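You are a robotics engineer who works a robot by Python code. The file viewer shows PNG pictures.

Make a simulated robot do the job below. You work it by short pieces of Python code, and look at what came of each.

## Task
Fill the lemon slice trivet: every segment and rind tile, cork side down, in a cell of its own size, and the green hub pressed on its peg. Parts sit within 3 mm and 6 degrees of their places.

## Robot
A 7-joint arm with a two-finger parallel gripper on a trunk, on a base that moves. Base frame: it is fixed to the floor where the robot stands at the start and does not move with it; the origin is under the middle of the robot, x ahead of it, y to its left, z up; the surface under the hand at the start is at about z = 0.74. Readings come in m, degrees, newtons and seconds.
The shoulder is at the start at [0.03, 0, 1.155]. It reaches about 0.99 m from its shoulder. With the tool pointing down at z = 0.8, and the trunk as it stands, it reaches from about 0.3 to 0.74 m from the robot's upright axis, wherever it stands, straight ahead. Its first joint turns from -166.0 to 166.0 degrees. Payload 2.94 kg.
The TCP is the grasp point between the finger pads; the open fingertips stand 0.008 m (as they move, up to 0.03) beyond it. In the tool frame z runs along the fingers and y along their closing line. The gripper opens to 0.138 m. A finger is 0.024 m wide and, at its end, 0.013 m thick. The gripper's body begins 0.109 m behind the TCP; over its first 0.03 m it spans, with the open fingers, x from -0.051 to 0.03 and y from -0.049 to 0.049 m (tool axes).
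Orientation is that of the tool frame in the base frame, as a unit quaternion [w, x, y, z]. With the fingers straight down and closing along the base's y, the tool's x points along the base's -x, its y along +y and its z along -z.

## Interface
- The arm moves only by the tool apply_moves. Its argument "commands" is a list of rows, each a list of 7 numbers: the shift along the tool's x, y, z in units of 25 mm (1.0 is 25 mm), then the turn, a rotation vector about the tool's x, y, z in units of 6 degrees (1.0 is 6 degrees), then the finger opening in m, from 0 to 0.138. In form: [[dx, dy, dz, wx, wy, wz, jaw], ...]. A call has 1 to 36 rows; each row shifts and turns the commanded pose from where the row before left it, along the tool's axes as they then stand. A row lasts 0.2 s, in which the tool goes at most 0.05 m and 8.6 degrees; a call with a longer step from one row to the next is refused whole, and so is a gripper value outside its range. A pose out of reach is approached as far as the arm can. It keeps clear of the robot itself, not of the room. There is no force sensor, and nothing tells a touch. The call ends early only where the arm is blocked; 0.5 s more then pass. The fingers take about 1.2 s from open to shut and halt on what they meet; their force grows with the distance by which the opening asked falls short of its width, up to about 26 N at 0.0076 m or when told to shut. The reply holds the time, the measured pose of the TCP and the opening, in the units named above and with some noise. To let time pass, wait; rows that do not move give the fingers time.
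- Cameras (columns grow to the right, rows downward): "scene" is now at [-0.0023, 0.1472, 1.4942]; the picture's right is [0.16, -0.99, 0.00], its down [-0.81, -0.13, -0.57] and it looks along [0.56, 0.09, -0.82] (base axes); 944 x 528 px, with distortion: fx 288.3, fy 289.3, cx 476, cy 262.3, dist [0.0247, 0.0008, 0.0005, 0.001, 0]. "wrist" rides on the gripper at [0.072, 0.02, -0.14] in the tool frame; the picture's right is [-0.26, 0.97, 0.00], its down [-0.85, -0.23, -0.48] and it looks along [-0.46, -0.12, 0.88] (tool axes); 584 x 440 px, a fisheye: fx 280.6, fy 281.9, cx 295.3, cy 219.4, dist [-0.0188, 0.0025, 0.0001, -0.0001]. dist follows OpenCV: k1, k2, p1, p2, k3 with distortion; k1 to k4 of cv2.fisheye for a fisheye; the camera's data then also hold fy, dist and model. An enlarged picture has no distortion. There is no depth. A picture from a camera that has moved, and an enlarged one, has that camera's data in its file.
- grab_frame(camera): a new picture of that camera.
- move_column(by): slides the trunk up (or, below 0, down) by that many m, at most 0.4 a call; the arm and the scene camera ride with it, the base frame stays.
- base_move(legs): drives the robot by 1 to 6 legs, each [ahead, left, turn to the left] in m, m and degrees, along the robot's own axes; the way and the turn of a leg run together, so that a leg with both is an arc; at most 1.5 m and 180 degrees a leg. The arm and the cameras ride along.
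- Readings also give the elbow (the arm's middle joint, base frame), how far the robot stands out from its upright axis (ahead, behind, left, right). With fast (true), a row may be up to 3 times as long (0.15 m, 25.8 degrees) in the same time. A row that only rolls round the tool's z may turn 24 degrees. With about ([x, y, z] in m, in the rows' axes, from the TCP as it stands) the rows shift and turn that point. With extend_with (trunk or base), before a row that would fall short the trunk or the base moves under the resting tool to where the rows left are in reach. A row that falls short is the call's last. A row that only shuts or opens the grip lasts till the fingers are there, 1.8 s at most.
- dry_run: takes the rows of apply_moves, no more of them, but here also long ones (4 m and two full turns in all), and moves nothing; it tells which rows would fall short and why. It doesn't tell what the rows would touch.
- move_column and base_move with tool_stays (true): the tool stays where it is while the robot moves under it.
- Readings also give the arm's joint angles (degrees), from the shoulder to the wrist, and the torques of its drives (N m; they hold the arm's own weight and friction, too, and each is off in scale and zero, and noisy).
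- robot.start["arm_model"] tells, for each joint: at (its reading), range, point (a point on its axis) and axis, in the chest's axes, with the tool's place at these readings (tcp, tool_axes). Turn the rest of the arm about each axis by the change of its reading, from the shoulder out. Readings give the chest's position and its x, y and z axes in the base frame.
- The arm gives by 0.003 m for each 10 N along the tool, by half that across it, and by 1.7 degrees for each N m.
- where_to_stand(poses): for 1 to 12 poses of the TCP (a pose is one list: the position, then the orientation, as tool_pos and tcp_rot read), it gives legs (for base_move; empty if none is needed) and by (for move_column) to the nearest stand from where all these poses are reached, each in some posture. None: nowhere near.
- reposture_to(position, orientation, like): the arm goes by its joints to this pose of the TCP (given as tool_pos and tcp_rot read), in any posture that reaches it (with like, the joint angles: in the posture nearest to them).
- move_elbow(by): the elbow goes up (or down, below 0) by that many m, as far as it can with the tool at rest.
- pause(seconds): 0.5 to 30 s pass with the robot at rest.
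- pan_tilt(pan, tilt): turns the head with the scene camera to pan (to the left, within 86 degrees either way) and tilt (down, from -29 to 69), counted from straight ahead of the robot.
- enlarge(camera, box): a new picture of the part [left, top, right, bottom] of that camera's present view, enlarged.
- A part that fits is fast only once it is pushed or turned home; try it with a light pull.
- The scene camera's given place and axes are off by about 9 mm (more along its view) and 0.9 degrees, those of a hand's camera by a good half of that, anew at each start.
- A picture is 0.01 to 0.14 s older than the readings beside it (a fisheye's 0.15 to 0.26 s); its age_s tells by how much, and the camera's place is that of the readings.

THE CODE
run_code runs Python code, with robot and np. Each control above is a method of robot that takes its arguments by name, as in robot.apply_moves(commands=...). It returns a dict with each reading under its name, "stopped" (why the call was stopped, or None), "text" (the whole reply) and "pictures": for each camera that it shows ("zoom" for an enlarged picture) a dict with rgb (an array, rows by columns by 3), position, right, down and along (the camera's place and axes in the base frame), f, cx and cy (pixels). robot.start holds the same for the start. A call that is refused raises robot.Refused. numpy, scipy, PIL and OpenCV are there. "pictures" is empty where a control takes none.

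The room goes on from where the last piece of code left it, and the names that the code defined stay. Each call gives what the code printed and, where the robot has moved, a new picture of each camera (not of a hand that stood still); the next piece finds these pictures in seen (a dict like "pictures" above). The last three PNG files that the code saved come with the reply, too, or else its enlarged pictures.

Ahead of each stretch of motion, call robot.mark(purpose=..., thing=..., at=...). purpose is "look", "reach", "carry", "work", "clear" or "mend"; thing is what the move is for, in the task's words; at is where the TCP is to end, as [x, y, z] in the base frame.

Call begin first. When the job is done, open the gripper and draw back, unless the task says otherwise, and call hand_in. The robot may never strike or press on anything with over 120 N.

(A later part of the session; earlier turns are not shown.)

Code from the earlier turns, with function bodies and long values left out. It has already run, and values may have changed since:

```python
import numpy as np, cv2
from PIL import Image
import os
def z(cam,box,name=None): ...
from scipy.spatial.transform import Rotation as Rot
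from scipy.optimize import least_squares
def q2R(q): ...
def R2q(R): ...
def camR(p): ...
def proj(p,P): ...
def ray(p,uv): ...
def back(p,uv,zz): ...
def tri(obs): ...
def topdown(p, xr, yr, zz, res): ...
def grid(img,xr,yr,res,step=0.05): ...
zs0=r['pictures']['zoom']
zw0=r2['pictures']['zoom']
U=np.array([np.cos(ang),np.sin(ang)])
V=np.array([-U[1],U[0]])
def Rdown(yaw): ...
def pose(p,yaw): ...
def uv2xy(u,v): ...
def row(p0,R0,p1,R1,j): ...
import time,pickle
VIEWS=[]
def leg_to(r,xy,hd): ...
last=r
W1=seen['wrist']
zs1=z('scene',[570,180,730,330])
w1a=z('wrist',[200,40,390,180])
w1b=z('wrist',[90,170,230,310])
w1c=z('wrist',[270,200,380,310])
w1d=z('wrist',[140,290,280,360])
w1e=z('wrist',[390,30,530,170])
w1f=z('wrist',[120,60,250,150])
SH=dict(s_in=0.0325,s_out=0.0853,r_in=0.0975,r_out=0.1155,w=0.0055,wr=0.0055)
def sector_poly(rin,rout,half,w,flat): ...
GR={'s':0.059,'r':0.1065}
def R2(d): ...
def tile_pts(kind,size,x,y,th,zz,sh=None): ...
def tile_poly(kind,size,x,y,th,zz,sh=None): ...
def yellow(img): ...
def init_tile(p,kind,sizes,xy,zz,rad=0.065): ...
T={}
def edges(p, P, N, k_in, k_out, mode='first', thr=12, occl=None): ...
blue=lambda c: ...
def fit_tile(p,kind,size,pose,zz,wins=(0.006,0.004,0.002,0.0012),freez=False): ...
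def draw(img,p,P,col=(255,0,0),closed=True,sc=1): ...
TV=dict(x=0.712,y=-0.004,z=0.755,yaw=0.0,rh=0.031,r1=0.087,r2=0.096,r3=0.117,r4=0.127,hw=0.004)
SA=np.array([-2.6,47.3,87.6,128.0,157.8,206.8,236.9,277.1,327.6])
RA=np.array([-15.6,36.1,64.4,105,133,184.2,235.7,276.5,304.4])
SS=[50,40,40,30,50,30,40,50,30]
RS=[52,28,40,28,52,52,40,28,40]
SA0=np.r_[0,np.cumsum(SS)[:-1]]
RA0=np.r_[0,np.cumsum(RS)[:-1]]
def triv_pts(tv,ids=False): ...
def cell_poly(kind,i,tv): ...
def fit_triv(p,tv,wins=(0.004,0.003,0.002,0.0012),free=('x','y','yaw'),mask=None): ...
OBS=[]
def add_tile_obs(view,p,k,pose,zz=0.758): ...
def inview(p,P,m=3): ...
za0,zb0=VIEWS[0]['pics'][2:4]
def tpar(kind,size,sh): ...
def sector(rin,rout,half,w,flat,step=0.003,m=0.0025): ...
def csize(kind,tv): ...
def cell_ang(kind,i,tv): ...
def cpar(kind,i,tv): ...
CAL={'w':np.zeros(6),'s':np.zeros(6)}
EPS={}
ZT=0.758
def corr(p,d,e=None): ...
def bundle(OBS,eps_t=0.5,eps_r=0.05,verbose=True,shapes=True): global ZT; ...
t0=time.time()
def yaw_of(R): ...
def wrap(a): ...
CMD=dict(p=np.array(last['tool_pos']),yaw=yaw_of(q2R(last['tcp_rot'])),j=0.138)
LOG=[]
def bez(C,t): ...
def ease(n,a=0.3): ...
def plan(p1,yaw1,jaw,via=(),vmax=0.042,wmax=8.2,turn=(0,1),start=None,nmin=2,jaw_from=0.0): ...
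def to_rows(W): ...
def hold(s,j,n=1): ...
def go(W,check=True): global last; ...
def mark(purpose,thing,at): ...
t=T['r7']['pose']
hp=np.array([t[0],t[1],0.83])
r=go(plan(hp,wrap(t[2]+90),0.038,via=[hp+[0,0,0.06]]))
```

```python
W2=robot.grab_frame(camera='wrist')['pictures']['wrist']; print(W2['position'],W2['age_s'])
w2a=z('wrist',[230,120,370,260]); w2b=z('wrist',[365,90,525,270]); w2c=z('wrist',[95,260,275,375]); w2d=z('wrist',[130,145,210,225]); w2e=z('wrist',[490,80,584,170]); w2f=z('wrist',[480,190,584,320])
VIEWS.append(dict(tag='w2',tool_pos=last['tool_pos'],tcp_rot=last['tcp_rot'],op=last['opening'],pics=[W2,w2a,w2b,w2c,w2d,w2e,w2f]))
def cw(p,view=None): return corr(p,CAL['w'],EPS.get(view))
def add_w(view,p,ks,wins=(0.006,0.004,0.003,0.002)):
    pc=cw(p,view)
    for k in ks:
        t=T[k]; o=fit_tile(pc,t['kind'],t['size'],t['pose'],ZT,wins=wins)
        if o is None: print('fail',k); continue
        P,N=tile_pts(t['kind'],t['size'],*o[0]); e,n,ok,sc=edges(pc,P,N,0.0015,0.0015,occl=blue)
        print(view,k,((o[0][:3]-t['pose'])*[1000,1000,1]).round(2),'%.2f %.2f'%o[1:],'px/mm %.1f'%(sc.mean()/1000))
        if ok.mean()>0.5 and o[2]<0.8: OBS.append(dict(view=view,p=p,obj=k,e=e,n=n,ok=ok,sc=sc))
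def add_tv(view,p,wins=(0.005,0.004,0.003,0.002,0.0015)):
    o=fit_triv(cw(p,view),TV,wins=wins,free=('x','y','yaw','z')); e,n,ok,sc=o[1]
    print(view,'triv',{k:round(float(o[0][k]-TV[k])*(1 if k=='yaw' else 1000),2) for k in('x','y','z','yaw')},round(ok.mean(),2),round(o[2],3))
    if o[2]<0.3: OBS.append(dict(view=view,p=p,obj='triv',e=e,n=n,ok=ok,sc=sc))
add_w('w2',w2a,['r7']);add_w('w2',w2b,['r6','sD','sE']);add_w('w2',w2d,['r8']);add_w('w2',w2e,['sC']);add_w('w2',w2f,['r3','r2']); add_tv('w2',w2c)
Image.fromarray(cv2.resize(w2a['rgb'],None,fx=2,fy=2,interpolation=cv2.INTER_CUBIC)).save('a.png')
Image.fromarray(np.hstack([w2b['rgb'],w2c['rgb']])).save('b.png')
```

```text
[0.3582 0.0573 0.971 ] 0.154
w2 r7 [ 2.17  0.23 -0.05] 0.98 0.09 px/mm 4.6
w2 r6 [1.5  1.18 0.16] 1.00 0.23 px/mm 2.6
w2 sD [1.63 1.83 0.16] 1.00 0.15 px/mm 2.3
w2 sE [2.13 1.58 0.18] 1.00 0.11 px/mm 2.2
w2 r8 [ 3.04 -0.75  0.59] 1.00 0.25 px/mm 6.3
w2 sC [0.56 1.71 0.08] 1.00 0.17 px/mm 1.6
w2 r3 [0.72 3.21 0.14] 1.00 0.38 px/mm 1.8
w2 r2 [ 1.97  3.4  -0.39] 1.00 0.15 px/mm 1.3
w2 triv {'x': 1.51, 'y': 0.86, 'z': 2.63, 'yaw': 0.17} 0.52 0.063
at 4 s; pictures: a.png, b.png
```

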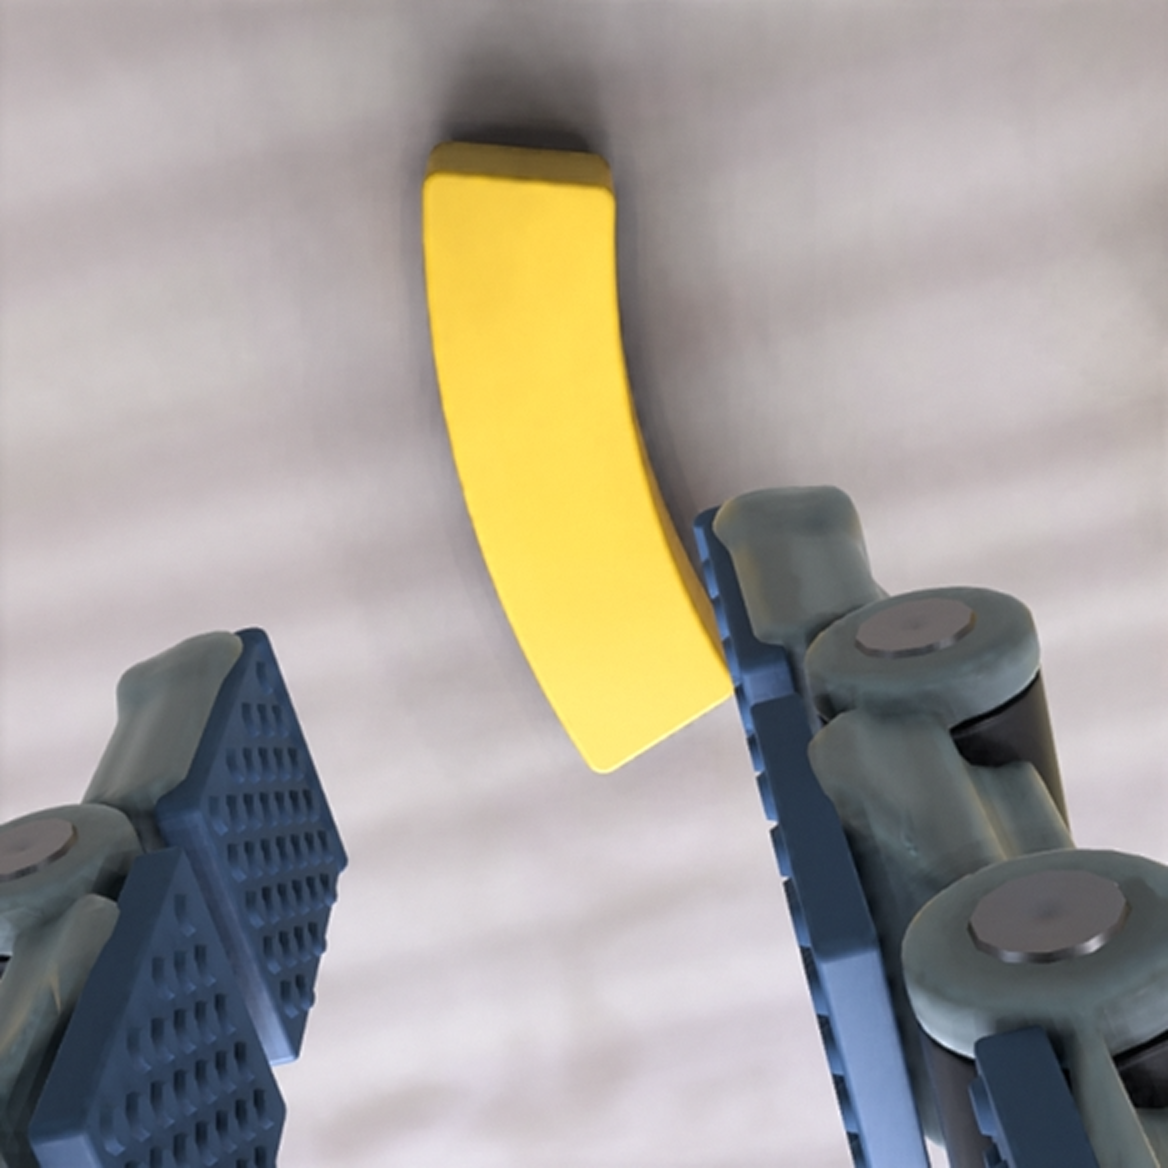

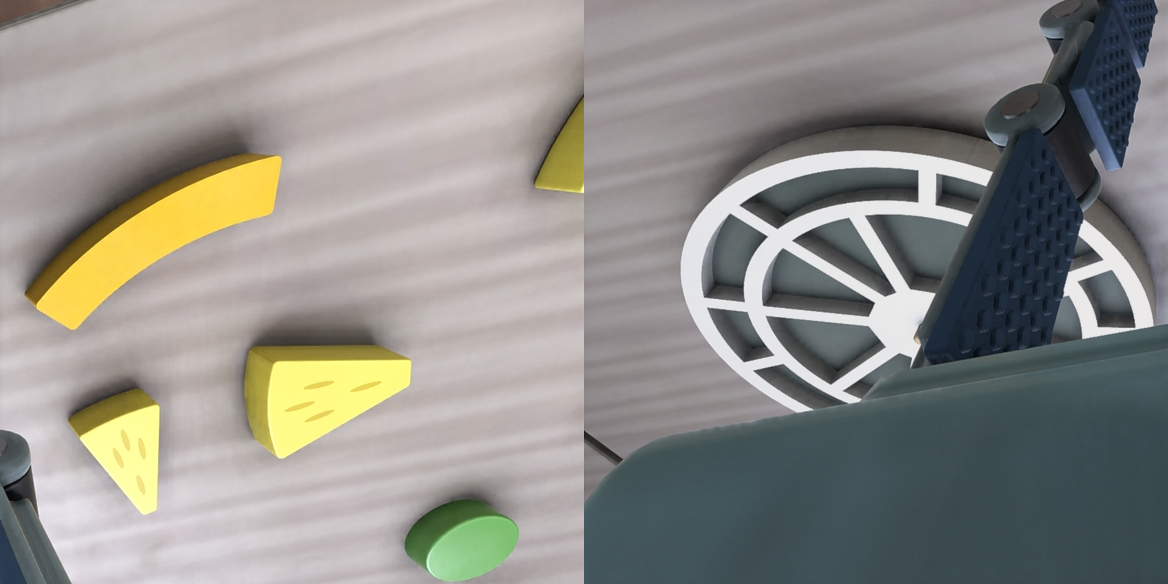

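```python
bundle(OBS,eps_t=0.6,eps_r=0.12)
# nominal mount from the readings
for v in VIEWS:
    p=v['pics'][0]; Rt=q2R(v['tcp_rot']); print(v['tag'],(Rt.T@(p['position']-v['tool_pos'])).round(4),(Rt.T@camR(p)).T.round(4).ravel())
def wall_depth(pc,P,N,ds):
    # mean edge strength of the outline shifted down by ds, on walls that face the camera
    d=pc['position']-P; f=((d*N).sum(1)/np.linalg.norm(d,axis=1))>0.25; P=P[f]
    img=cv2.GaussianBlur(pc['rgb'].astype(np.float32),(0,0),0.6); out=[]
    for a in ds:
        uv=proj(pc,P-[0,0,a]).astype(np.float32); out.append(np.median(cv2.remap(img,uv[None,:,0],uv[None,:,1],cv2.INTER_LINEAR)[0],axis=0))
    return np.array(out)
ds=np.arange(-0.002,0.026,0.0005)
for p,v,k in [(w2b,'w2','sD'),(w2b,'w2','r6'),(w1c,'w1','r4'),(w2d,'w2','r8')]:
    o=wall_depth(cw(p,v),*tile_pts(T[k]['kind'],T[k]['size'],*T[k]['pose'],ZT),ds); print(k,[(round(d*1000,1),int(c[0]),int(c[2])) for d,c in zip(ds,o) if 0.012<d<0.021])
P,N,I=triv_pts(TV,True)
o=wall_depth(cw(zw0,'w0'),P[I!='rim'],N[I!='rim'],ds); print('cell',[(round(d*1000,1),int(c[0]),int(c[1])) for d,c in zip(ds,o) if 0.004<d<0.012])
o=wall_depth(cw(zw0,'w0'),P[I=='rim'],N[I=='rim'],ds); print('rim',[(round(d*1000,1),int(c[0]),int(c[1])) for d,c in zip(ds,o) if 0.012<d])
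```

```text
cal w [ 1.57  0.51 -1.64  0.67  0.04 -0.21] [1.17 1.84 2.83 0.07 0.13 0.22]
cal s [-1.03  5.26  4.95 -0.68 -0.09 -0.32] [1.66 2.13 3.08 0.09 0.16 0.21]
zt 0.7508 +-3.45
{'s_in': (0.0314, 1.28), 's_out': (0.0855, 1.28), 'r_in': (0.0966, 1.1), 'r_out': (0.1157, 1.12), 'w': (0.0052, 0.44), 'wr': (0.0051, 0.38), 'ds': (9.9533, 0.21), 'dr': (12.1772, 0.13)}
{'x': (0.706, 2.02), 'y': (-0.0005, 2.2), 'z': (0.7531, 3.46), 'yaw': (-2.4627, 0.25), 'rh': (0.0303, 0.14), 'r1': (0.0863, 0.31), 'r2': (0.0956, 0.34), 'r3': (0.1165, 0.41), 'r4': (0.1267, 0.45), 'hw': (0.0042, 0.03), 'roff': (-12.995, 0.04), 'ds': (9.9993, 0.05), 'dr': (11.9931, 0.03)}
s0 [ 0.22  0.07 -0.17  0.02 -0.02 -0.  ]
s1 [-0.16 -0.18  0.11 -0.04  0.02  0.02]
w0 [-0.13 -0.03 -0.2  -0.    0.01 -0.1 ]
w1 [ 0.55 -0.14  0.63 -0.05 -0.    0.19]
w2 [-0.48  0.27 -0.38  0.03  0.07 -0.07]
w0/r6:0.09 w0/sD:0.04 w0/sE:0.05 w0/sC:0.13 w0/sB:0.11 w0/r3:0.17 w1/r6:0.12 w1/r7:0.08 w1/sD:0.04 w1/sE:0.05 w1/r4:0.14 w1/r5:0.18 w1/sF:0.06 w1/sG:0.04 w1/sC:0.04 w1/sB:0.09 w1/r3:0.08 w1/r8:0.07 s0/sA:0.06 s0/sB:0.04 s0/sC:0.06 s0/sD:0.08 s0/sE:0.04 s0/sF:0.05 s0/sG:0.08 s0/r1:0.13 s0/r2:0.22 s0/r3:0.15 s0/r4:0.23 s0/r5:0.25 s0/r6:0.19 s0/r7:0.10 s0/r8:0.09 s1/sH:0.06 s1/sI:0.08 s1/r9:0.16 w0/triv:0.02 w1/triv:0.03 s1/triv:0.06 w2/r7:0.12 w2/r6:0.09 w2/sD:0.04 w2/sE:0.03 w2/r8:0.05 w2/sC:0.06 w2/r3:0.19 w2/r2:0.05 w2/triv:0.04
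start [ 0.0714  0.0198 -0.1414] [-0.2612  0.9653  0.0012 -0.8486 -0.229  -0.4769 -0.4601 -0.1255  0.879 ]
stand1 [ 0.0725  0.0207 -0.1402] [-0.2642  0.9645  0.0023 -0.8475 -0.231  -0.4779 -0.4604 -0.1282  0.8784]
w2 [ 0.072   0.0178 -0.1414] [-0.2588  0.9659 -0.0003 -0.8501 -0.2279 -0.4747 -0.4585 -0.1226  0.8802]
sD [(np.float64(12.5), 147, 54), (np.float64(13.0), 144, 53), (np.float64(13.5), 140, 52), (np.float64(14.0), 137, 51), (np.float64(14.5), 130, 51), (np.float64(15.0), 126, 55), (np.float64(15.5), 120, 60), (np.float64(16.0), 109, 65), (np.float64(16.5), 101, 71), (np.float64(17.0), 101, 82), (np.float64(17.5), 104, 91), (np.float64(18.0), 109, 99), (np.float64(18.5), 115, 106), (np.float64(19.0), 120, 112), (np.float64(19.5), 125, 116), (np.float64(20.0), 130, 120), (np.float64(20.5), 135, 124), (np.float64(21.0), 136, 126)]
r6 [(np.float64(12.5), 95, 24), (np.float64(13.0), 92, 23), (np.float64(13.5), 90, 22), (np.float64(14.0), 86, 22), (np.float64(14.5), 84, 22), (np.float64(15.0), 81, 23), (np.float64(15.5), 78, 25), (np.float64(16.0), 74, 27), (np.float64(16.5), 70, 31), (np.float64(17.0), 65, 33), (np.float64(17.5), 62, 37), (np.float64(18.0), 59, 40), (np.float64(18.5), 58, 43), (np.float64(19.0), 58, 46), (np.float64(19.5), 58, 49), (np.float64(20.0), 58, 51), (np.float64(20.5), 59, 52), (np.float64(21.0), 60, 54)]
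r4 [(np.float64(12.5), 135, 25), (np.float64(13.0), 133, 24), (np.float64(13.5), 130, 23), (np.float64(14.0), 127, 22), (np.float64(14.5), 123, 21), (np.float64(15.0), 120, 22), (np.float64(15.5), 117, 23), (np.float64(16.0), 112, 27), (np.float64(16.5), 103, 31), (np.float64(17.0), 88, 36), (np.float64(17.5), 74, 38), (np.float64(18.0), 65, 43), (np.float64(18.5), 62, 51), (np.float64(19.0), 64, 57), (np.float64(19.5), 66, 60), (np.float64(20.0), 69, 62), (np.float64(20.5), 70, 64), (np.float64(21.0), 71, 64)]
r8 [(np.float64(12.5), 143, 45), (np.float64(13.0), 142, 45), (np.float64(13.5), 141, 45), (np.float64(14.0), 139, 45), (np.float64(14.5), 136, 45), (np.float64(15.0), 129, 48), (np.float64(15.5), 117, 55), (np.float64(16.0), 96, 62), (np.float64(16.5), 85, 72), (np.float64(17.0), 89, 83), (np.float64(17.5), 98, 92), (np.float64(18.0), 105, 99), (np.float64(18.5), 111, 105), (np.float64(19.0), 115, 108), (np.float64(19.5), 117, 109), (np.float64(20.0), 119, 111), (np.float64(20.5), 121, 112), (np.float64(21.0), 124, 114)]
cell [(np.float64(4.5), 73, 75), (np.float64(5.0), 72, 73), (np.float64(5.5), 70, 72), (np.float64(6.0), 68, 70), (np.float64(6.5), 67, 68), (np.float64(7.0), 64, 66), (np.float64(7.5), 59, 62), (np.float64(8.0), 53, 57), (np.float64(8.5), 50, 54), (np.float64(9.0), 49, 55), (np.float64(9.5), 52, 57), (np.float64(10.0), 55, 61), (np.float64(10.5), 58, 65), (np.float64(11.0), 62, 69), (np.float64(11.5), 65, 73)]
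rim [(np.float64(12.5), 100, 97), (np.float64(13.0), 98, 95), (np.float64(13.5), 97, 93), (np.float64(14.0), 94, 91), (np.float64(14.5), 93, 89), (np.float64(15.0), 91, 88), (np.float64(15.5), 89, 86), (np.float64(16.0), 87, 85), (np.float64(16.5), 85, 82), (np.float64(17.0), 81, 79), (np.float64(17.5), 75, 73), (np.float64(18.0), 65, 63), (np.float64(18.5), 55, 53), (np.float64(19.0), 49, 47), (np.float64(19.5), 48, 46), (np.float64(20.0), 47, 46), (np.float64(20.5), 49, 48), (np.float64(21.0), 52, 50), (np.float64(21.5), 54, 52), (np.float64(22.0), 56, 54), (np.float64(22.5), 58, 56), (np.float64(23.0), 60, 57), (np.float64(23.5), 61, 58), (np.float64(24.0), 63, 59), (np.float64(24.5), 64, 61), (np.float64(25.0), 65, 62), (np.float64(25.5), 66, 63)]
at 4 s; pictures: none, as the robot has not moved
```

```python
fa=z('wrist',[215,180,295,260]); fb=z('wrist',[295,165,375,245])
def crop(p,c,h,s):
    x0,y0=int(c[0]-h),int(c[1]-h); im=cv2.copyMakeBorder(p['rgb'],200,200,200,200,cv2.BORDER_CONSTANT)[y0+200:y0+200+2*h,x0+200:x0+200+2*h]
    im=(255*(im/255.)**0.65).astype(np.uint8); im=cv2.resize(im,None,fx=s,fy=s,interpolation=cv2.INTER_CUBIC)
    st=20 if h>50 else 10
    for x in range(-(-x0//st)*st,x0+2*h,st):
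        X=int((x-x0+0.5)*s); cv2.line(im,(X,0),(X,8),(255,0,0),1); cv2.putText(im,str(x),(X-12,20),0,0.35,(255,0,0),1)
    for y in range(-(-y0//st)*st,y0+2*h,st):
        Y=int((y-y0+0.5)*s); cv2.line(im,(0,Y),(8,Y),(255,0,0),1); cv2.putText(im,str(y),(10,Y+4),0,0.35,(255,0,0),1)
    return im
Image.fromarray(np.hstack([fa['rgb'],fb['rgb']])).save('a.png')
Image.fromarray(np.hstack([crop(w1b,(425,320),110,3),crop(W1,(420,205),41,8)[:656].repeat(1,0) if False else cv2.copyMakeBorder(crop(W1,(420,205),41,8),0,4,0,0,0)])).save('b.png')
print([ (k,fa[k]) for k in ('f','cx','cy')]); print(os.listdir('pics')[:20]); print(Image.open('pics/009_zoom.png').info)
```

```text
[('f', 1974.3), ('cx', 585.7), ('cy', 287.2)]
['001_scene.png', '050_zoom.json', '053_scene.png', '066_zoom.json', '007_zoom.json', '070_zoom.json', '054_zoom.json', '053_wrist.png', '004_zoom.png', '057_zoom.png', '070_zoom.png', '008_zoom.png', '000_scene.png', '044_wrist.json', '003_zoom.json', '013_scene.png', '005_zoom.png', '053_scene.json', '044_scene.json', '071_zoom.json']
{}
at 4 s; pictures: a.png, b.png
```

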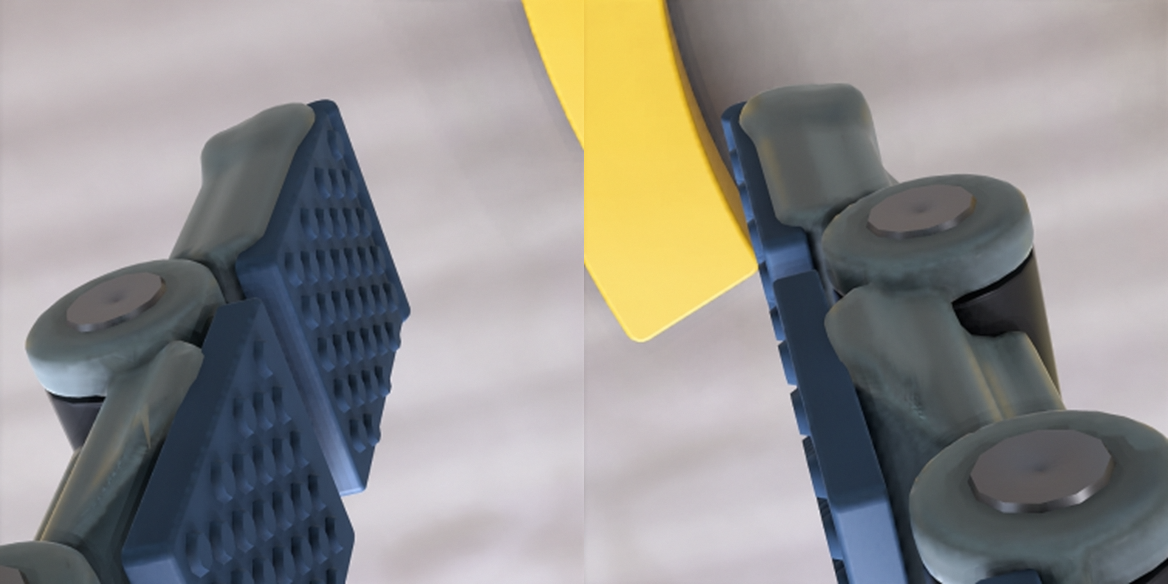

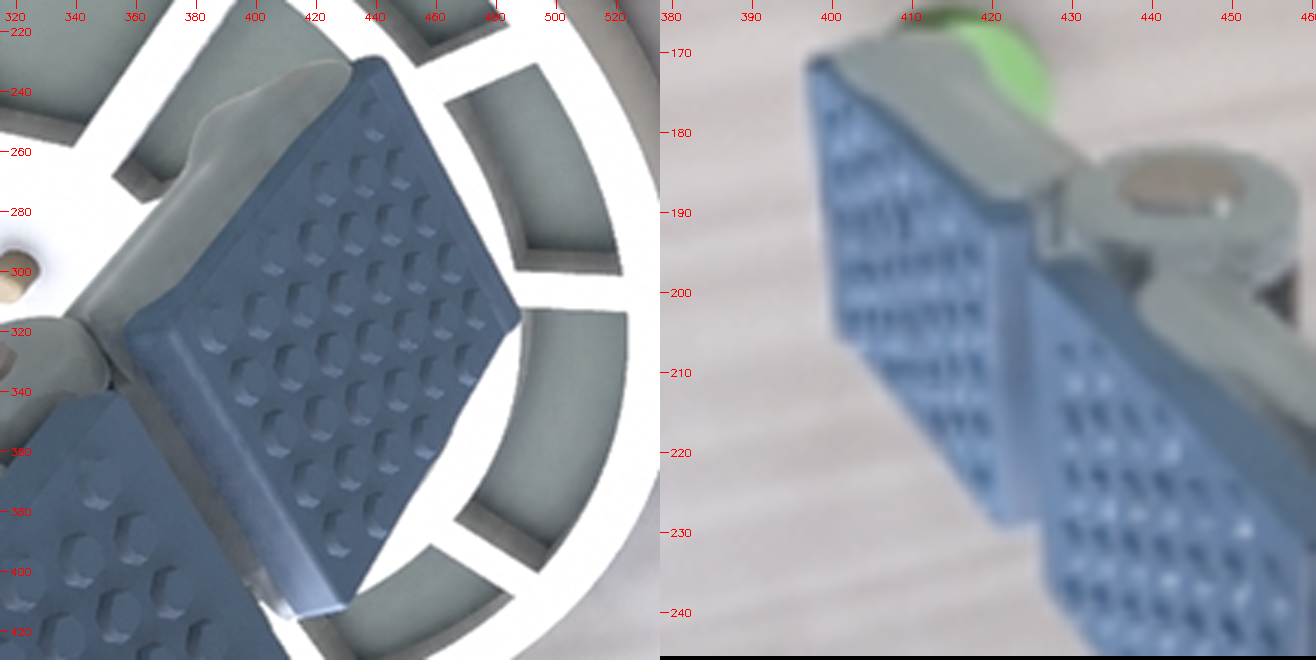

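```python
import json
def load(name):
    j=json.load(open('pics/%s.json'%name)); j={k:(np.array(v) if isinstance(v,list) else v) for k,v in j.items()}; j['rgb']=np.array(Image.open('pics/%s.png'%name).convert('RGB')); return j
zc0=load('009_zoom'); print({k:v for k,v in zc0.items() if k!='rgb'})
Rm=Rot.from_matrix([q2R(v['tcp_rot']).T@camR(v['pics'][0]) for v in VIEWS]).mean().as_matrix(); tm=np.array([0.072,0.02,-0.1405]); print(Rm.T)
Rm=np.array([[-np.sin(np.arctan2(.02,.072)),np.cos(np.arctan2(.02,.072)),0],[0,0,0],[0,0,0]]).T*0+Rm
def in_tool(p,t,R): return {**p,'position':np.array(t),'right':R[:,0],'down':R[:,1],'along':R[:,2]}
FO=[(w1b,0.138,-1,1,0,(443.5,229)),(w1b,0.138,-1,-1,0,(489,316)),(w1b,0.138,-1,-1,1,(431,412)),(w1b,0.138,-1,1,1,(372,314)),
(zc0,0.138,1,1,0,(55,152)),(zc0,0.138,1,-1,0,(65,253)),(zc0,0.138,1,-1,1,(133,321)),(zc0,0.138,1,1,1,(125,213)),
(fa,0.038,-1,1,0,(335,101)),(fa,0.038,-1,-1,0,(411,313)),(fa,0.038,-1,-1,1,(366,490)),(fa,0.038,-1,1,1,(272,262)),(fb,0.038,1,1,0,(138,110)),(fb,0.038,1,1,1,(175,232))]
def ff(v):
    R=Rm@Rot.from_rotvec(CAL['w'][3:]+v[3:6],degrees=True).as_matrix(); t=tm+v[:3]*1e-3; hx,Lp,d,e2=v[6:10]; o=[]
    for p,op,sy,sx,top,uv in FO:
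        P=np.array([sx*hx,sy*(op*500+d),(8 if op>0.1 else e2)-top*Lp])*1e-3
        o+=list((proj(in_tool(p,t,R),P)-uv)/p['f']*170/0.2)
    return np.r_[o,v[:3]/4,v[3:6]/0.2,(hx-12)/1,(d-0.5)/1]
s=least_squares(ff,np.r_[np.zeros(6),12,30,0.5,29]); print(s.x.round(2)); print(np.sqrt(np.diag(np.linalg.inv(s.jac.T@s.jac))).round(2)); print(s.fun.round(1))
print('CAL shift in tool axes',Rm@CAL['w'][:3])
```

```text
{'position': array([0.3241, 0.0908, 1.1436]), 'right': array([0.2612, 0.9653, 0.0008]), 'down': array([ 0.8486, -0.2299,  0.4764]), 'along': array([ 0.4601, -0.1238, -0.8792]), 'f': 755.4, 'cx': -235.7, 'cy': 289.3, 'age_s': 0.168}
[[-0.2614  0.9652  0.0011]
 [-0.8487 -0.2293 -0.4765]
 [-0.4597 -0.1254  0.8792]]
[ 1.21  3.27 -7.2   0.72 -0.26  0.29 11.78 33.64  0.94 30.05]
[0.38 0.44 0.49 0.15 0.14 0.05 0.06 0.24 0.13 0.29]
[-1.7 -1.  -1.9 -1.4  0.6  1.3  1.1  1.9  1.9  0.3  1.8 -2.8 -2.7  4.2 -1.8 -3.6 -2.5 -0.2 -3.2 -1.6  1.8 -0.   3.4 -3.4  3.9 -0.7 -0.8  6.   0.3  0.8 -1.8
  3.6 -1.3  1.5 -0.2  0.4]
CAL shift in tool axes [-0.0888  1.5997 -1.6787]
at 4 s; pictures: none, as the robot has not moved
```

```python
def ff(v,tips=False):
    R=Rm@Rot.from_rotvec(CAL['w'][3:]+v[3:6],degrees=True).as_matrix(); t=tm+v[:3]*1e-3; hx,Lp,d,e2,k1,k2,d2=v[6:13]; o=[]
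    for p,op,sy,sx,top,uv in FO:
        if tips and top: continue
        P=np.array([sx*hx,sy*(op*500+d+(d2 if op>0.1 else 0)+top*(k1 if op>0.1 else k2)),(8 if op>0.1 else e2)-top*Lp])*1e-3
        o+=list((proj(in_tool(p,t,R),P)-uv)/p['f']*170/0.2)
    return np.r_[o,v[:3]/4,v[3:6]/0.2,(hx-12)/1,(d-0.5)/1,k1/5,k2/5,(Lp-30)/10,d2/D2]
for D2 in (0.01,3):
  for tips in (False,True):
    s=least_squares(lambda v:ff(v,tips),np.r_[np.zeros(6),12,30,0.5,29,0,0,0]); print(s.x.round(2)); print(np.sqrt(np.diag(np.linalg.inv(s.jac.T@s.jac))).round(2)); print(s.fun.round(1)); print()
```

```text
[ 2.75  3.6  -4.71 -0.01 -0.22  0.37 11.8  31.8   0.   29.51  1.32  1.43 -0.  ]
[0.51 0.47 0.58 0.17 0.14 0.05 0.07 0.29 0.19 0.29 0.18 0.17 0.01]
[-0.8 -0.1 -0.  -0.4  0.3 -0.3  0.1  1.5  0.2  2.1 -0.1 -0.5 -1.2  2.5  0.5 -4.7 -0.2 -0.4 -0.4 -1.3 -0.6 -0.4  0.4 -3.3 -0.1  0.6  1.8  4.7  0.7  0.9 -1.2
 -0.1 -1.1  1.9 -0.2 -0.5  0.3  0.3  0.2 -0. ]

[ 2.66  2.88 -4.84  0.06 -0.04  0.4  11.94 30.   -0.04 29.08  0.    0.   -0.  ]
[ 0.57  0.64  0.61  0.19  0.19  0.08  0.1  10.    0.19  0.47  5.    5.    0.01]
[-0.8 -0.9  0.5  0.1  0.3  1.   0.  -0.3 -0.1 -0.5  0.  -0.   0.1  0.5  0.7  0.7 -1.2  0.3 -0.2  2.  -0.1 -0.5  0.   0.   0.  -0. ]

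[ 1.26  3.13 -1.67 -0.01 -0.22  0.37 11.56 31.17 -0.35 29.09  1.3   1.38 -1.02]
[1.53 0.64 2.99 0.17 0.14 0.05 0.24 0.67 0.39 0.49 0.18 0.17 0.99]
[-0.8 -0.1  0.  -0.4  0.3 -0.3  0.1  1.6  0.1  2.1 -0.2 -0.5 -1.2  2.5  0.5 -4.7 -0.3 -0.4 -0.4 -1.3 -0.6 -0.4  0.4 -3.3  0.   0.6  1.8  4.7  0.3  0.8 -0.4
 -0.1 -1.1  1.9 -0.4 -0.9  0.3  0.3  0.1 -0.3]

[ 1.17  2.42 -1.8   0.07 -0.04  0.4  11.71 30.   -0.39 28.69  0.    0.   -1.03]
[ 1.55  0.77  3.    0.19  0.19  0.08  0.25 10.    0.39  0.6   5.    5.    0.99]
[-0.7 -0.9  0.6  0.1  0.2  1.  -0.  -0.3 -0.2 -0.5 -0.  -0.   0.2  0.5  0.3  0.6 -0.5  0.3 -0.2  2.  -0.3 -0.9  0.   0.   0.  -0.3]
at 4 s; pictures: none, as the robot has not moved
```

```python
v=np.array([2.0,2.7,-3.4,0.06,-0.04,0.4])
MR=Rm@Rot.from_rotvec(CAL['w'][3:]+v[3:6],degrees=True).as_matrix(); MT=tm+v[:3]*1e-3
def cp(p,c=None):
    c=c or CMD; Rt=Rdown(c['yaw']); return in_tool(p,c['p']+Rt@MT,Rt@MR)
pc=cp(w2a); pw=cw(w2a,'w2'); print(pc['position'],pw['position'],Rot.from_matrix(camR(pc)@camR(pw).T).as_rotvec(degrees=True))
dz=pc['position'][2]-pw['position'][2]; print('ZT in cmd frame',ZT+dz, 'triv',TV['z']+dz)
for fz in (False,True):
    o=fit_tile(pc,'r',40,T['r7']['pose'],ZT+dz,wins=(0.004,0.003,0.002,0.0012),freez=fz); print(o)
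for p,k in((w2b,'r6'),(w2b,'sD'),(w2b,'sE'),(w2d,'r8')):
    print(k,fit_tile(cp(p),T[k]['kind'],T[k]['size'],T[k]['pose'],ZT+dz,freez=True),T[k]['pose'])
o=fit_triv(cp(w2c),TV,free=('x','y','z','yaw')); print({k:o[0][k] for k in('x','y','z','yaw')},o[2])
```

```text
[0.3526 0.0603 0.9739] [0.357  0.059  0.9723] [-0.0169 -0.2438 -0.483 ]
ZT in cmd frame 0.7524317922250879 triv 0.7547118764864774
(array([  0.4238,   0.0824, 301.4538,   0.7524]), np.float64(0.9818181818181818), np.float64(0.19112719978066364))
(array([  0.4245,   0.0826, 301.4521,   0.7502]), np.float64(0.9818181818181818), np.float64(0.053916820130425015))
r6 (array([  0.3592,   0.1753, 231.2062,   0.7529]), np.float64(1.0), np.float64(0.10914283609212158)) [  0.3617   0.1743 231.6033]
sD (array([  0.394 ,   0.2799, 307.3626,   0.7525]), np.float64(1.0), np.float64(0.030608513082052168)) [  0.3956   0.2789 307.726 ]
sE (array([  0.4476,   0.218 , 223.7964,   0.7525]), np.float64(1.0), np.float64(0.03527645511079428)) [  0.4496   0.2174 224.1966]
r8 (array([  0.469 ,  -0.0328, 271.3728,   0.7521]), np.float64(1.0), np.float64(0.2591092987147937)) [  0.4728  -0.0327 271.5793]
{'x': np.float64(0.7011161651447673), 'y': np.float64(-0.0019026597497505526), 'z': np.float64(0.756767787582987), 'yaw': np.float64(-2.8940342806107413)} 0.15022697461238843
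at 4 s; pictures: none, as the robot has not moved
```

```python
def shape_fit(pc,k,zz):
    t=T[k]; o=fit_tile(pc,t['kind'],t['size'],t['pose'],zz,wins=(0.004,0.003,0.002,0.0012)); x=o[0]
    P,N=tile_pts(t['kind'],t['size'],*x); e,n,ok,sc=edges(pc,P,N,0.0015,0.0015,occl=blue)
    def mk(v): return {**SH,'r_in':SH['r_in']+(v[3]-v[4]/2)*1e-3,'r_out':SH['r_out']+(v[3]+v[4]/2)*1e-3,'wr':SH['wr']+v[5]*1e-3}
    f=lambda v:np.r_[(((proj(pc,tile_pts('r',t['size'],x[0]+v[0]*1e-3,x[1]+v[1]*1e-3,x[2]+v[2],zz,mk(v))[0])-e)*n).sum(1)/sc*1000)[ok],v[3]*100]
    s=least_squares(f,np.zeros(6)); sh=mk(s.x)
    print(k,t['size'],'width %.2f'%((sh['r_out']-sh['r_in'])*1000),'end offset at nominal angle %.2f'%(sh['wr']*1000-np.radians((t['size']-40)/12*(SH['dr']-12)/2)*106),'rms %.3f'%np.sqrt(np.mean(s.fun**2)))
    return s.fun
for p,v,k in [(w2a,'w2','r7'),(w1a,'w1','r7'),(w2b,'w2','r6'),(w1a,'w1','r6'),(za0,'w0','r6'),(w2d,'w2','r8'),(w1f,'w1','r8'),(w1c,'w1','r4'),(w1c,'w1','r5'),(w1e,'w1','r3'),(w2f,'w2','r3'),(w2f,'w2','r2')]:
    f=shape_fit(cw(p,v),k,ZT)
    if v=='w2' and k in('r7','r8'): print(f.round(2))
Image.fromarray(w2d['rgb']).save('a.png')
```

```text
r7 40 width 18.93 end offset at nominal angle 5.52 rms 0.050
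[-0.04 -0.07 -0.03 -0.04 -0.02 -0.04 -0.04 -0.04 -0.   -0.03  0.   -0.04  0.01 -0.01  0.03 -0.01  0.04  0.05  0.05  0.05  0.07  0.06  0.07 -0.05 -0.02 -0.05
 -0.08 -0.07 -0.17 -0.09  0.03 -0.    0.02  0.05  0.04  0.08  0.07  0.08  0.08  0.09 -0.01 -0.    0.01  0.01  0.    0.01 -0.01 -0.01 -0.02 -0.04  0.03  0.
  0.    0.03 -0.  ]
r7 40 width 18.93 end offset at nominal angle 5.25 rms 0.180
r6 52 width 19.35 end offset at nominal angle 4.92 rms 0.019
r6 52 width 19.42 end offset at nominal angle 4.92 rms 0.034
r6 52 width 19.37 end offset at nominal angle 4.91 rms 0.016
r8 28 width 18.70 end offset at nominal angle 5.27 rms 0.171
[ 0.22  0.15  0.16  0.1   0.11  0.04  0.04 -0.02 -0.02 -0.08 -0.08 -0.13 -0.12 -0.18 -0.2   0.22  0.26  0.32  0.33  0.4  -0.3  -0.27 -0.23 -0.22 -0.21 -0.18
 -0.13 -0.1  -0.08 -0.08 -0.04 -0.02  0.31 -0.    0.12  0.04 -0.01  0.01 -0.03 -0.04 -0.07  0.  ]
r8 28 width 18.98 end offset at nominal angle 5.19 rms 0.025
r4 52 width 19.42 end offset at nominal angle 4.90 rms 0.026
r5 40 width 18.69 end offset at nominal angle 5.24 rms 0.050
r3 40 width 18.94 end offset at nominal angle 5.10 rms 0.048
r3 40 width 18.67 end offset at nominal angle 5.48 rms 0.154
r2 28 width 19.15 end offset at nominal angle 5.19 rms 0.046
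at 4 s; pictures: a.png
```

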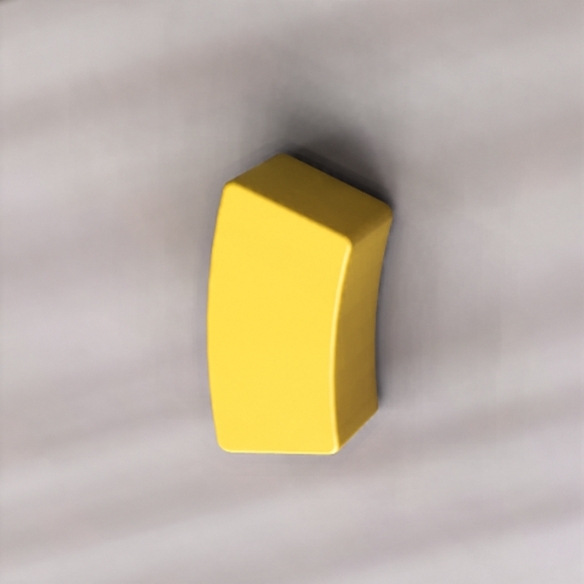

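```python
ZC=0.7524; DTV=0.0023    # tile tops on the table, and trivet top above that
SH.update(dr=12.,ds=10.,wr=0.0051,r_in=0.0966,r_out=0.1156); TV.update(dr=12.,ds=10.,roff=-13.0)
TIP={'r':0.0297,'s':0.0277}; GC={'r':0.1058,'s':(SH['s_in']+SH['s_out'])/2}
def near_yaw(th,ref): return ref+((th+90-ref+90)%180-90)
o=fit_tile(cp(w2a),'r',40,T['r7']['pose'],ZC,wins=(0.004,0.003,0.002,0.0012)); x=o[0]; print(o)
g=0.008
pg=np.r_[x[:2]+R2(x[2])@[GC['r']-GR['r'],0],ZC-g+TIP['r']]; yg=near_yaw(x[2],CMD['yaw'])
mark('reach','rind tile',pg)
W=plan(pg,yg,0.038,via=[pg+[0,0,0.035]],vmax=0.02); W+=hold(W[-1],0.0,1)
r=go(W)
h1=z('wrist',[235,130,375,270]); Image.fromarray(cv2.resize(h1['rgb'],None,fx=2,fy=2,interpolation=cv2.INTER_CUBIC)).save('a.png')
```

```text
(array([  0.4238,   0.0823, 301.4473,   0.7524]), np.float64(0.9818181818181818), np.float64(0.17843419321655268))
rows 5 t 5.7 cmd [0.4235 0.0829 0.7741] 31.4 err mm [-0.7  0.5  0.4] deg [-0.03  0.11  0.13] open 0.0001 q [2.1, 42.5, 0.2, 139.8, -0.9, -2.1, -0.1] stopped None
at 6 s; pictures: scene, wrist, a.png
```

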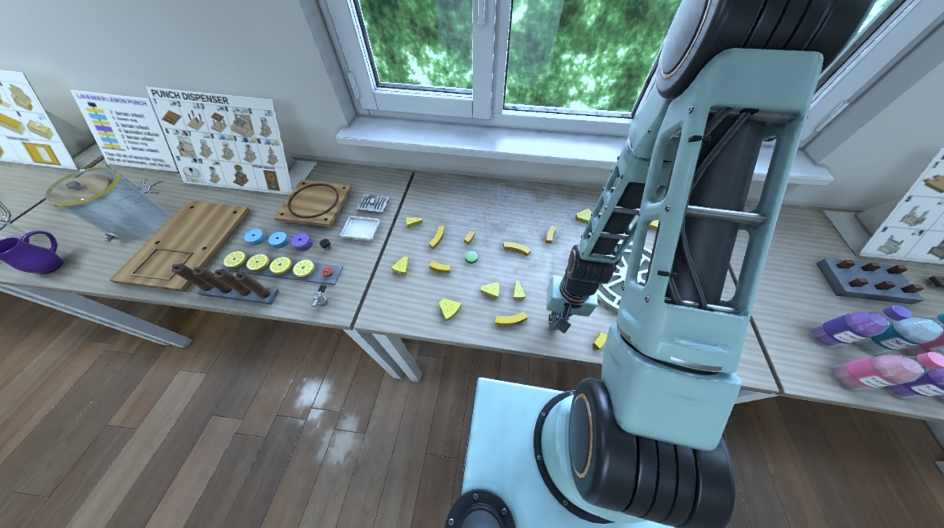

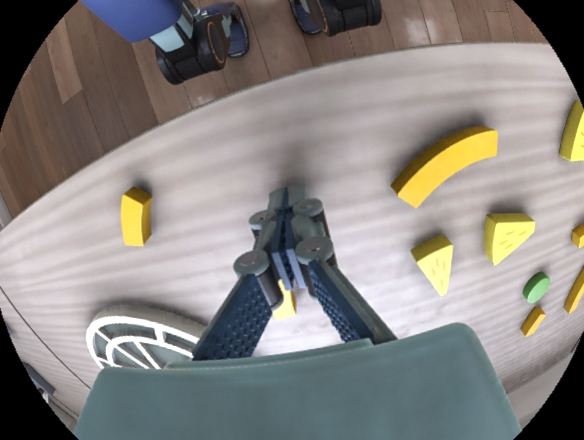

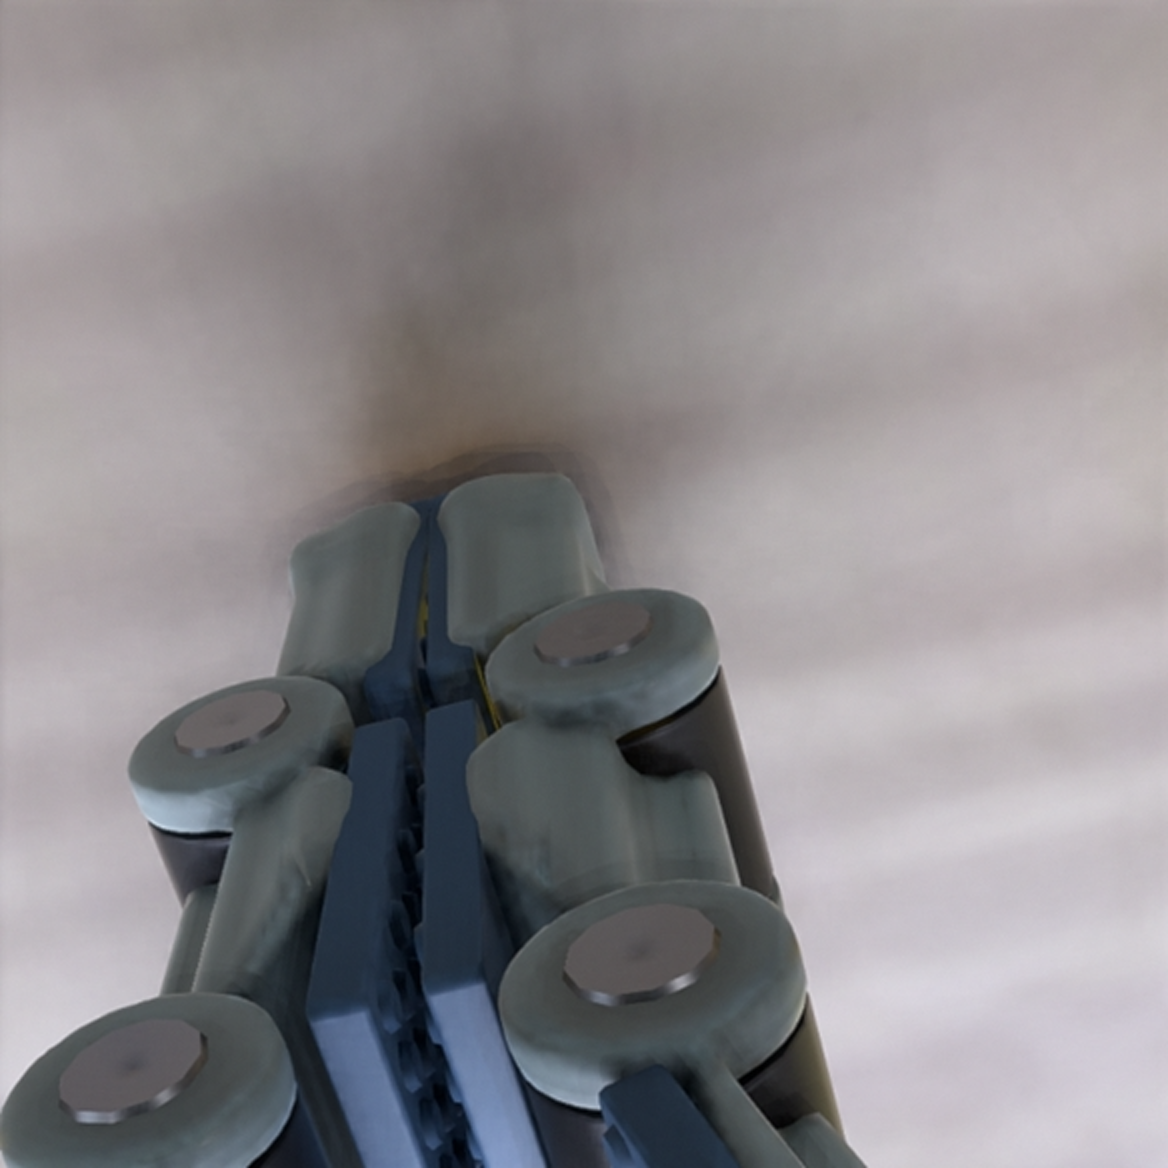

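```python
W3=seen['wrist']; print(last['text'])
a=z('wrist',[235,240,335,340]); w3b=z('wrist',[380,115,550,305]); w3d=z('wrist',[95,175,180,260]); w3c=z('wrist',[80,290,215,375]); s=z('scene',[500,260,640,360])
for p,k in((w3b,'r6'),(w3b,'sD'),(w3b,'sE'),(w3d,'r8')):
    for fz in (False,True): print(k,fit_tile(cp(p),T[k]['kind'],T[k]['size'],T[k]['pose']+[-0.0025,0.001,0],ZC,freez=fz))
pc=cp(w3b); pw=cw(w3b); print(pc['position'],pw['position'],Rot.from_matrix(camR(pc)@camR(pw).T).as_rotvec(degrees=True))
Image.fromarray(np.hstack([a['rgb'],w3b['rgb']])).save('a.png'); Image.fromarray(s['rgb']).save('b.png')
```

```text
t: 5.7
tool_pos: [0.4228, 0.0834, 0.7745]
tcp_rot: [-0.001, -0.272, 0.962, 0.0]
opening: 0.0001
joint angles: [2.1, 42.5, 0.2, 139.8, -0.9, -2.1, -0.1]
joint torques: [0.14, -14.23, 0.43, -0.46, 0.13, -0.02, 0.0]
elbow: [0.4101, 0.0747, 1.3952]
joints allow a turn about the tool's z of: [260.0, -260.0]
trunk travel left (down, up): [-0.375, 0.079]
robot x, y, heading: [0.1505, -0.0757, 32.4]
stands out: [0.376, 0.283, 0.283, 0.283]
chest position: [0.1528, -0.0797, 1.1537]
chest axes: [[0.8431, 0.5378, 0.0], [-0.5378, 0.8431, 0.0], [0.0, 0.0, 1.0]]
head pan, tilt: [9.0, 55.6]
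r6 (array([  0.3594,   0.177 , 231.2495,   0.7524]), np.float64(1.0), np.float64(0.3285078779032615))
r6 (array([  0.3593,   0.1754, 231.2408,   0.7548]), np.float64(1.0), np.float64(0.1191357196572632))
sD (array([  0.3944,   0.2823, 307.5292,   0.7524]), np.float64(1.0), np.float64(0.22599452685090085))
sD (array([  0.394 ,   0.2803, 307.4923,   0.7539]), np.float64(1.0), np.float64(0.15233111028380056))
sE (array([  0.4485,   0.2199, 223.8384,   0.7524]), np.float64(1.0), np.float64(0.12652206655319811))
sE (array([  0.4478,   0.2188, 223.85  ,   0.7536]), np.float64(1.0), np.float64(0.02864153292544941))
r8 (array([  0.47  ,  -0.0328, 271.5914,   0.7524]), np.float64(1.0), np.float64(0.21689736859014258))
r8 (array([  0.4701,  -0.0329, 271.59  ,   0.7523]), np.float64(1.0), np.float64(0.21639139572587943))
[0.3485 0.0637 0.918 ] [0.3516 0.0629 0.9154] [ 0.0515 -0.1805 -0.4355]
at 6 s; pictures: a.png, b.png
```

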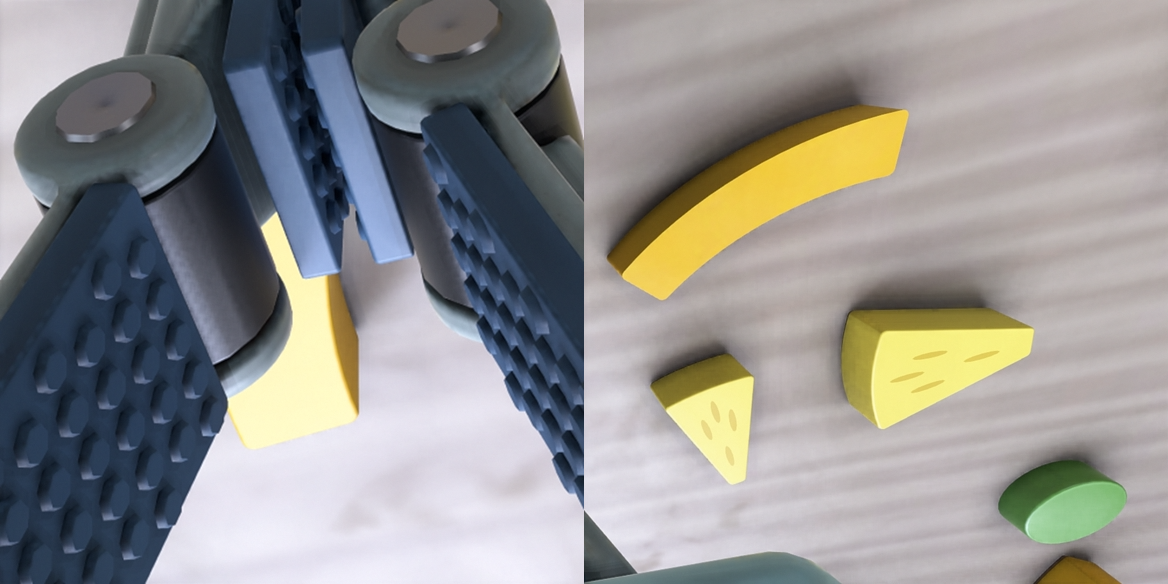

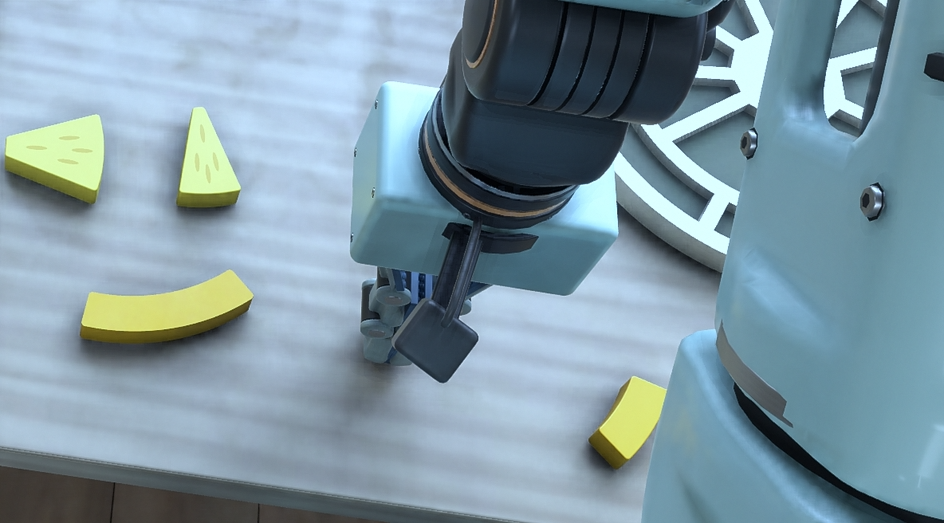

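```python
pa=cp(a); A=back(pa,np.array([[243,449.],[360,418]]),ZC); print(A, np.linalg.norm(A[0]-A[1]))
print('old',tile_poly('r',40,*x)[[0,19,20,39]])
pt=in_tool(h1,MT,MR); d=ray(pt,np.array([[214,249.5],[280,236.5]])); print('tip in tool', MT+d*((0.012-MT[0])/d[:,0])[:,None])
s6=z('scene',[535,300,585,345]); s['cam']='scene'
sc_=corr(s,CAL['s'])
for k in ('r6','sD','sE'):
    print(k,fit_tile(sc_,T[k]['kind'],T[k]['size'],T[k]['pose'],ZT)[0][:3]-T[k]['pose'])
im=s6['rgb'].copy(); p6=corr(s6,CAL['s']); pw=cw(w3b)
Rt=camR(pw)@MR.T; pt0=pw['position']-Rt@MT; print('tool in map frame',pt0)
for e_,col in((0.030,(255,0,0)),(0.020,(0,255,0)),(0.040,(0,0,255))):
    Q=np.array([[.012,0,e_],[.012,.013,e_],[-.012,.013,e_],[-.012,0,e_]])@Rt.T+pt0; draw(im,p6,Q,col)
Image.fromarray(im).save('a.png')
```

```text
[[0.5318 0.0989 0.7524]
 [0.5202 0.1146 0.7524]] 0.019518001982199783
old [[0.3962 0.061  0.7524]
 [0.4554 0.0972 0.7524]
 [0.4405 0.1091 0.7524]
 [0.3924 0.0797 0.7524]]
tip in tool [[ 0.012  -0.0002  0.0259]
 [ 0.012   0.0109  0.024 ]]
r6 [0.0009 0.0008 0.0333]
sD [0.0007 0.0008 0.0539]
sE [ 0.0008  0.0008 -0.0841]
tool in map frame [0.426  0.0826 0.7712]
at 6 s; pictures: a.png
```

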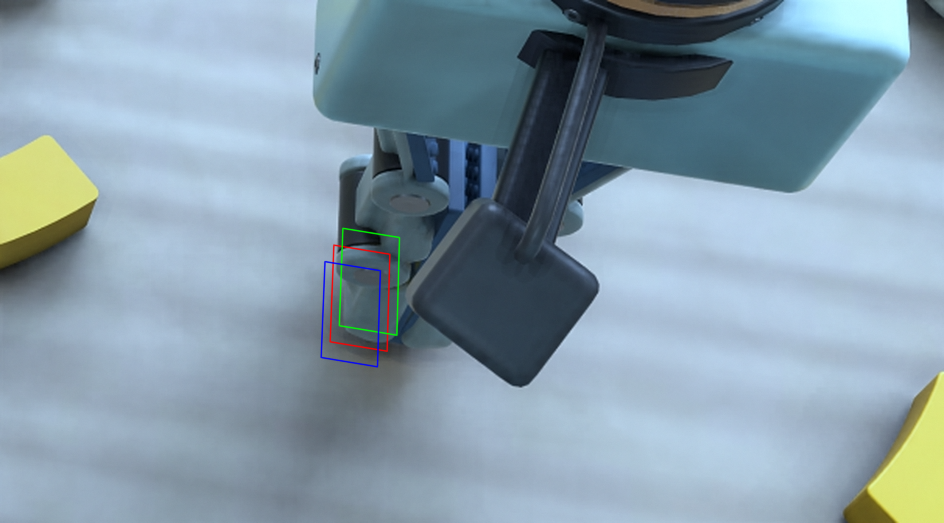

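```python
def tipext(o): return 0.0293-(0.065-np.sqrt(0.065**2-((o-0.0415)/2)**2))
old=tile_poly('r',40,*x)[[19,20],:2]; th=np.degrees(np.arctan2(*(A[0]-A[1])[1::-1])-np.arctan2(*(old[0]-old[1])[::-1]))
xy=A[:,:2].mean(0)+R2(th)@(x[:2]-old.mean(0)); T['r7']['now']=np.r_[xy,x[2]+th]; print(T['r7']['now'])
t=T['r7']['now']; hp=np.array([t[0],t[1],0.815])
mark('mend','rind tile',hp)
r=go(plan(hp,near_yaw(t[2],CMD['yaw']),0.036,via=[CMD['p']+[0,0,0.045],hp+[0,0,0.01]],vmax=0.03,jaw_from=0.2))
h2=z('wrist',[225,115,375,265])
for fz in (False,True): o=fit_tile(cp(h2),'r',40,t,ZC+0.001,wins=(0.008,0.005,0.003,0.002,0.0012),freez=fz); print(o)
im=h2['rgb'].copy(); draw(im,cp(h2),tile_poly('r',40,*o[0])); Image.fromarray(im).save('a.png')
```

```text
[  0.4973   0.093  286.3137]
rows 5 t 7.3 cmd [0.4973 0.093  0.815 ] 16.3 err mm [ 0.3  1.2 -0.1] deg [-0.03  0.23  0.01] open 0.0361 q [5.0, 37.3, -1.6, 129.6, 4.4, 13.3, 5.5] stopped None
(array([  0.4948,   0.0927, 287.3135,   0.7534]), np.float64(1.0), np.float64(0.22437653614156328))
(array([  0.4957,   0.0927, 287.3135,   0.751 ]), np.float64(1.0), np.float64(0.0790240042076096))
at 7 s; pictures: scene, wrist, a.png
```

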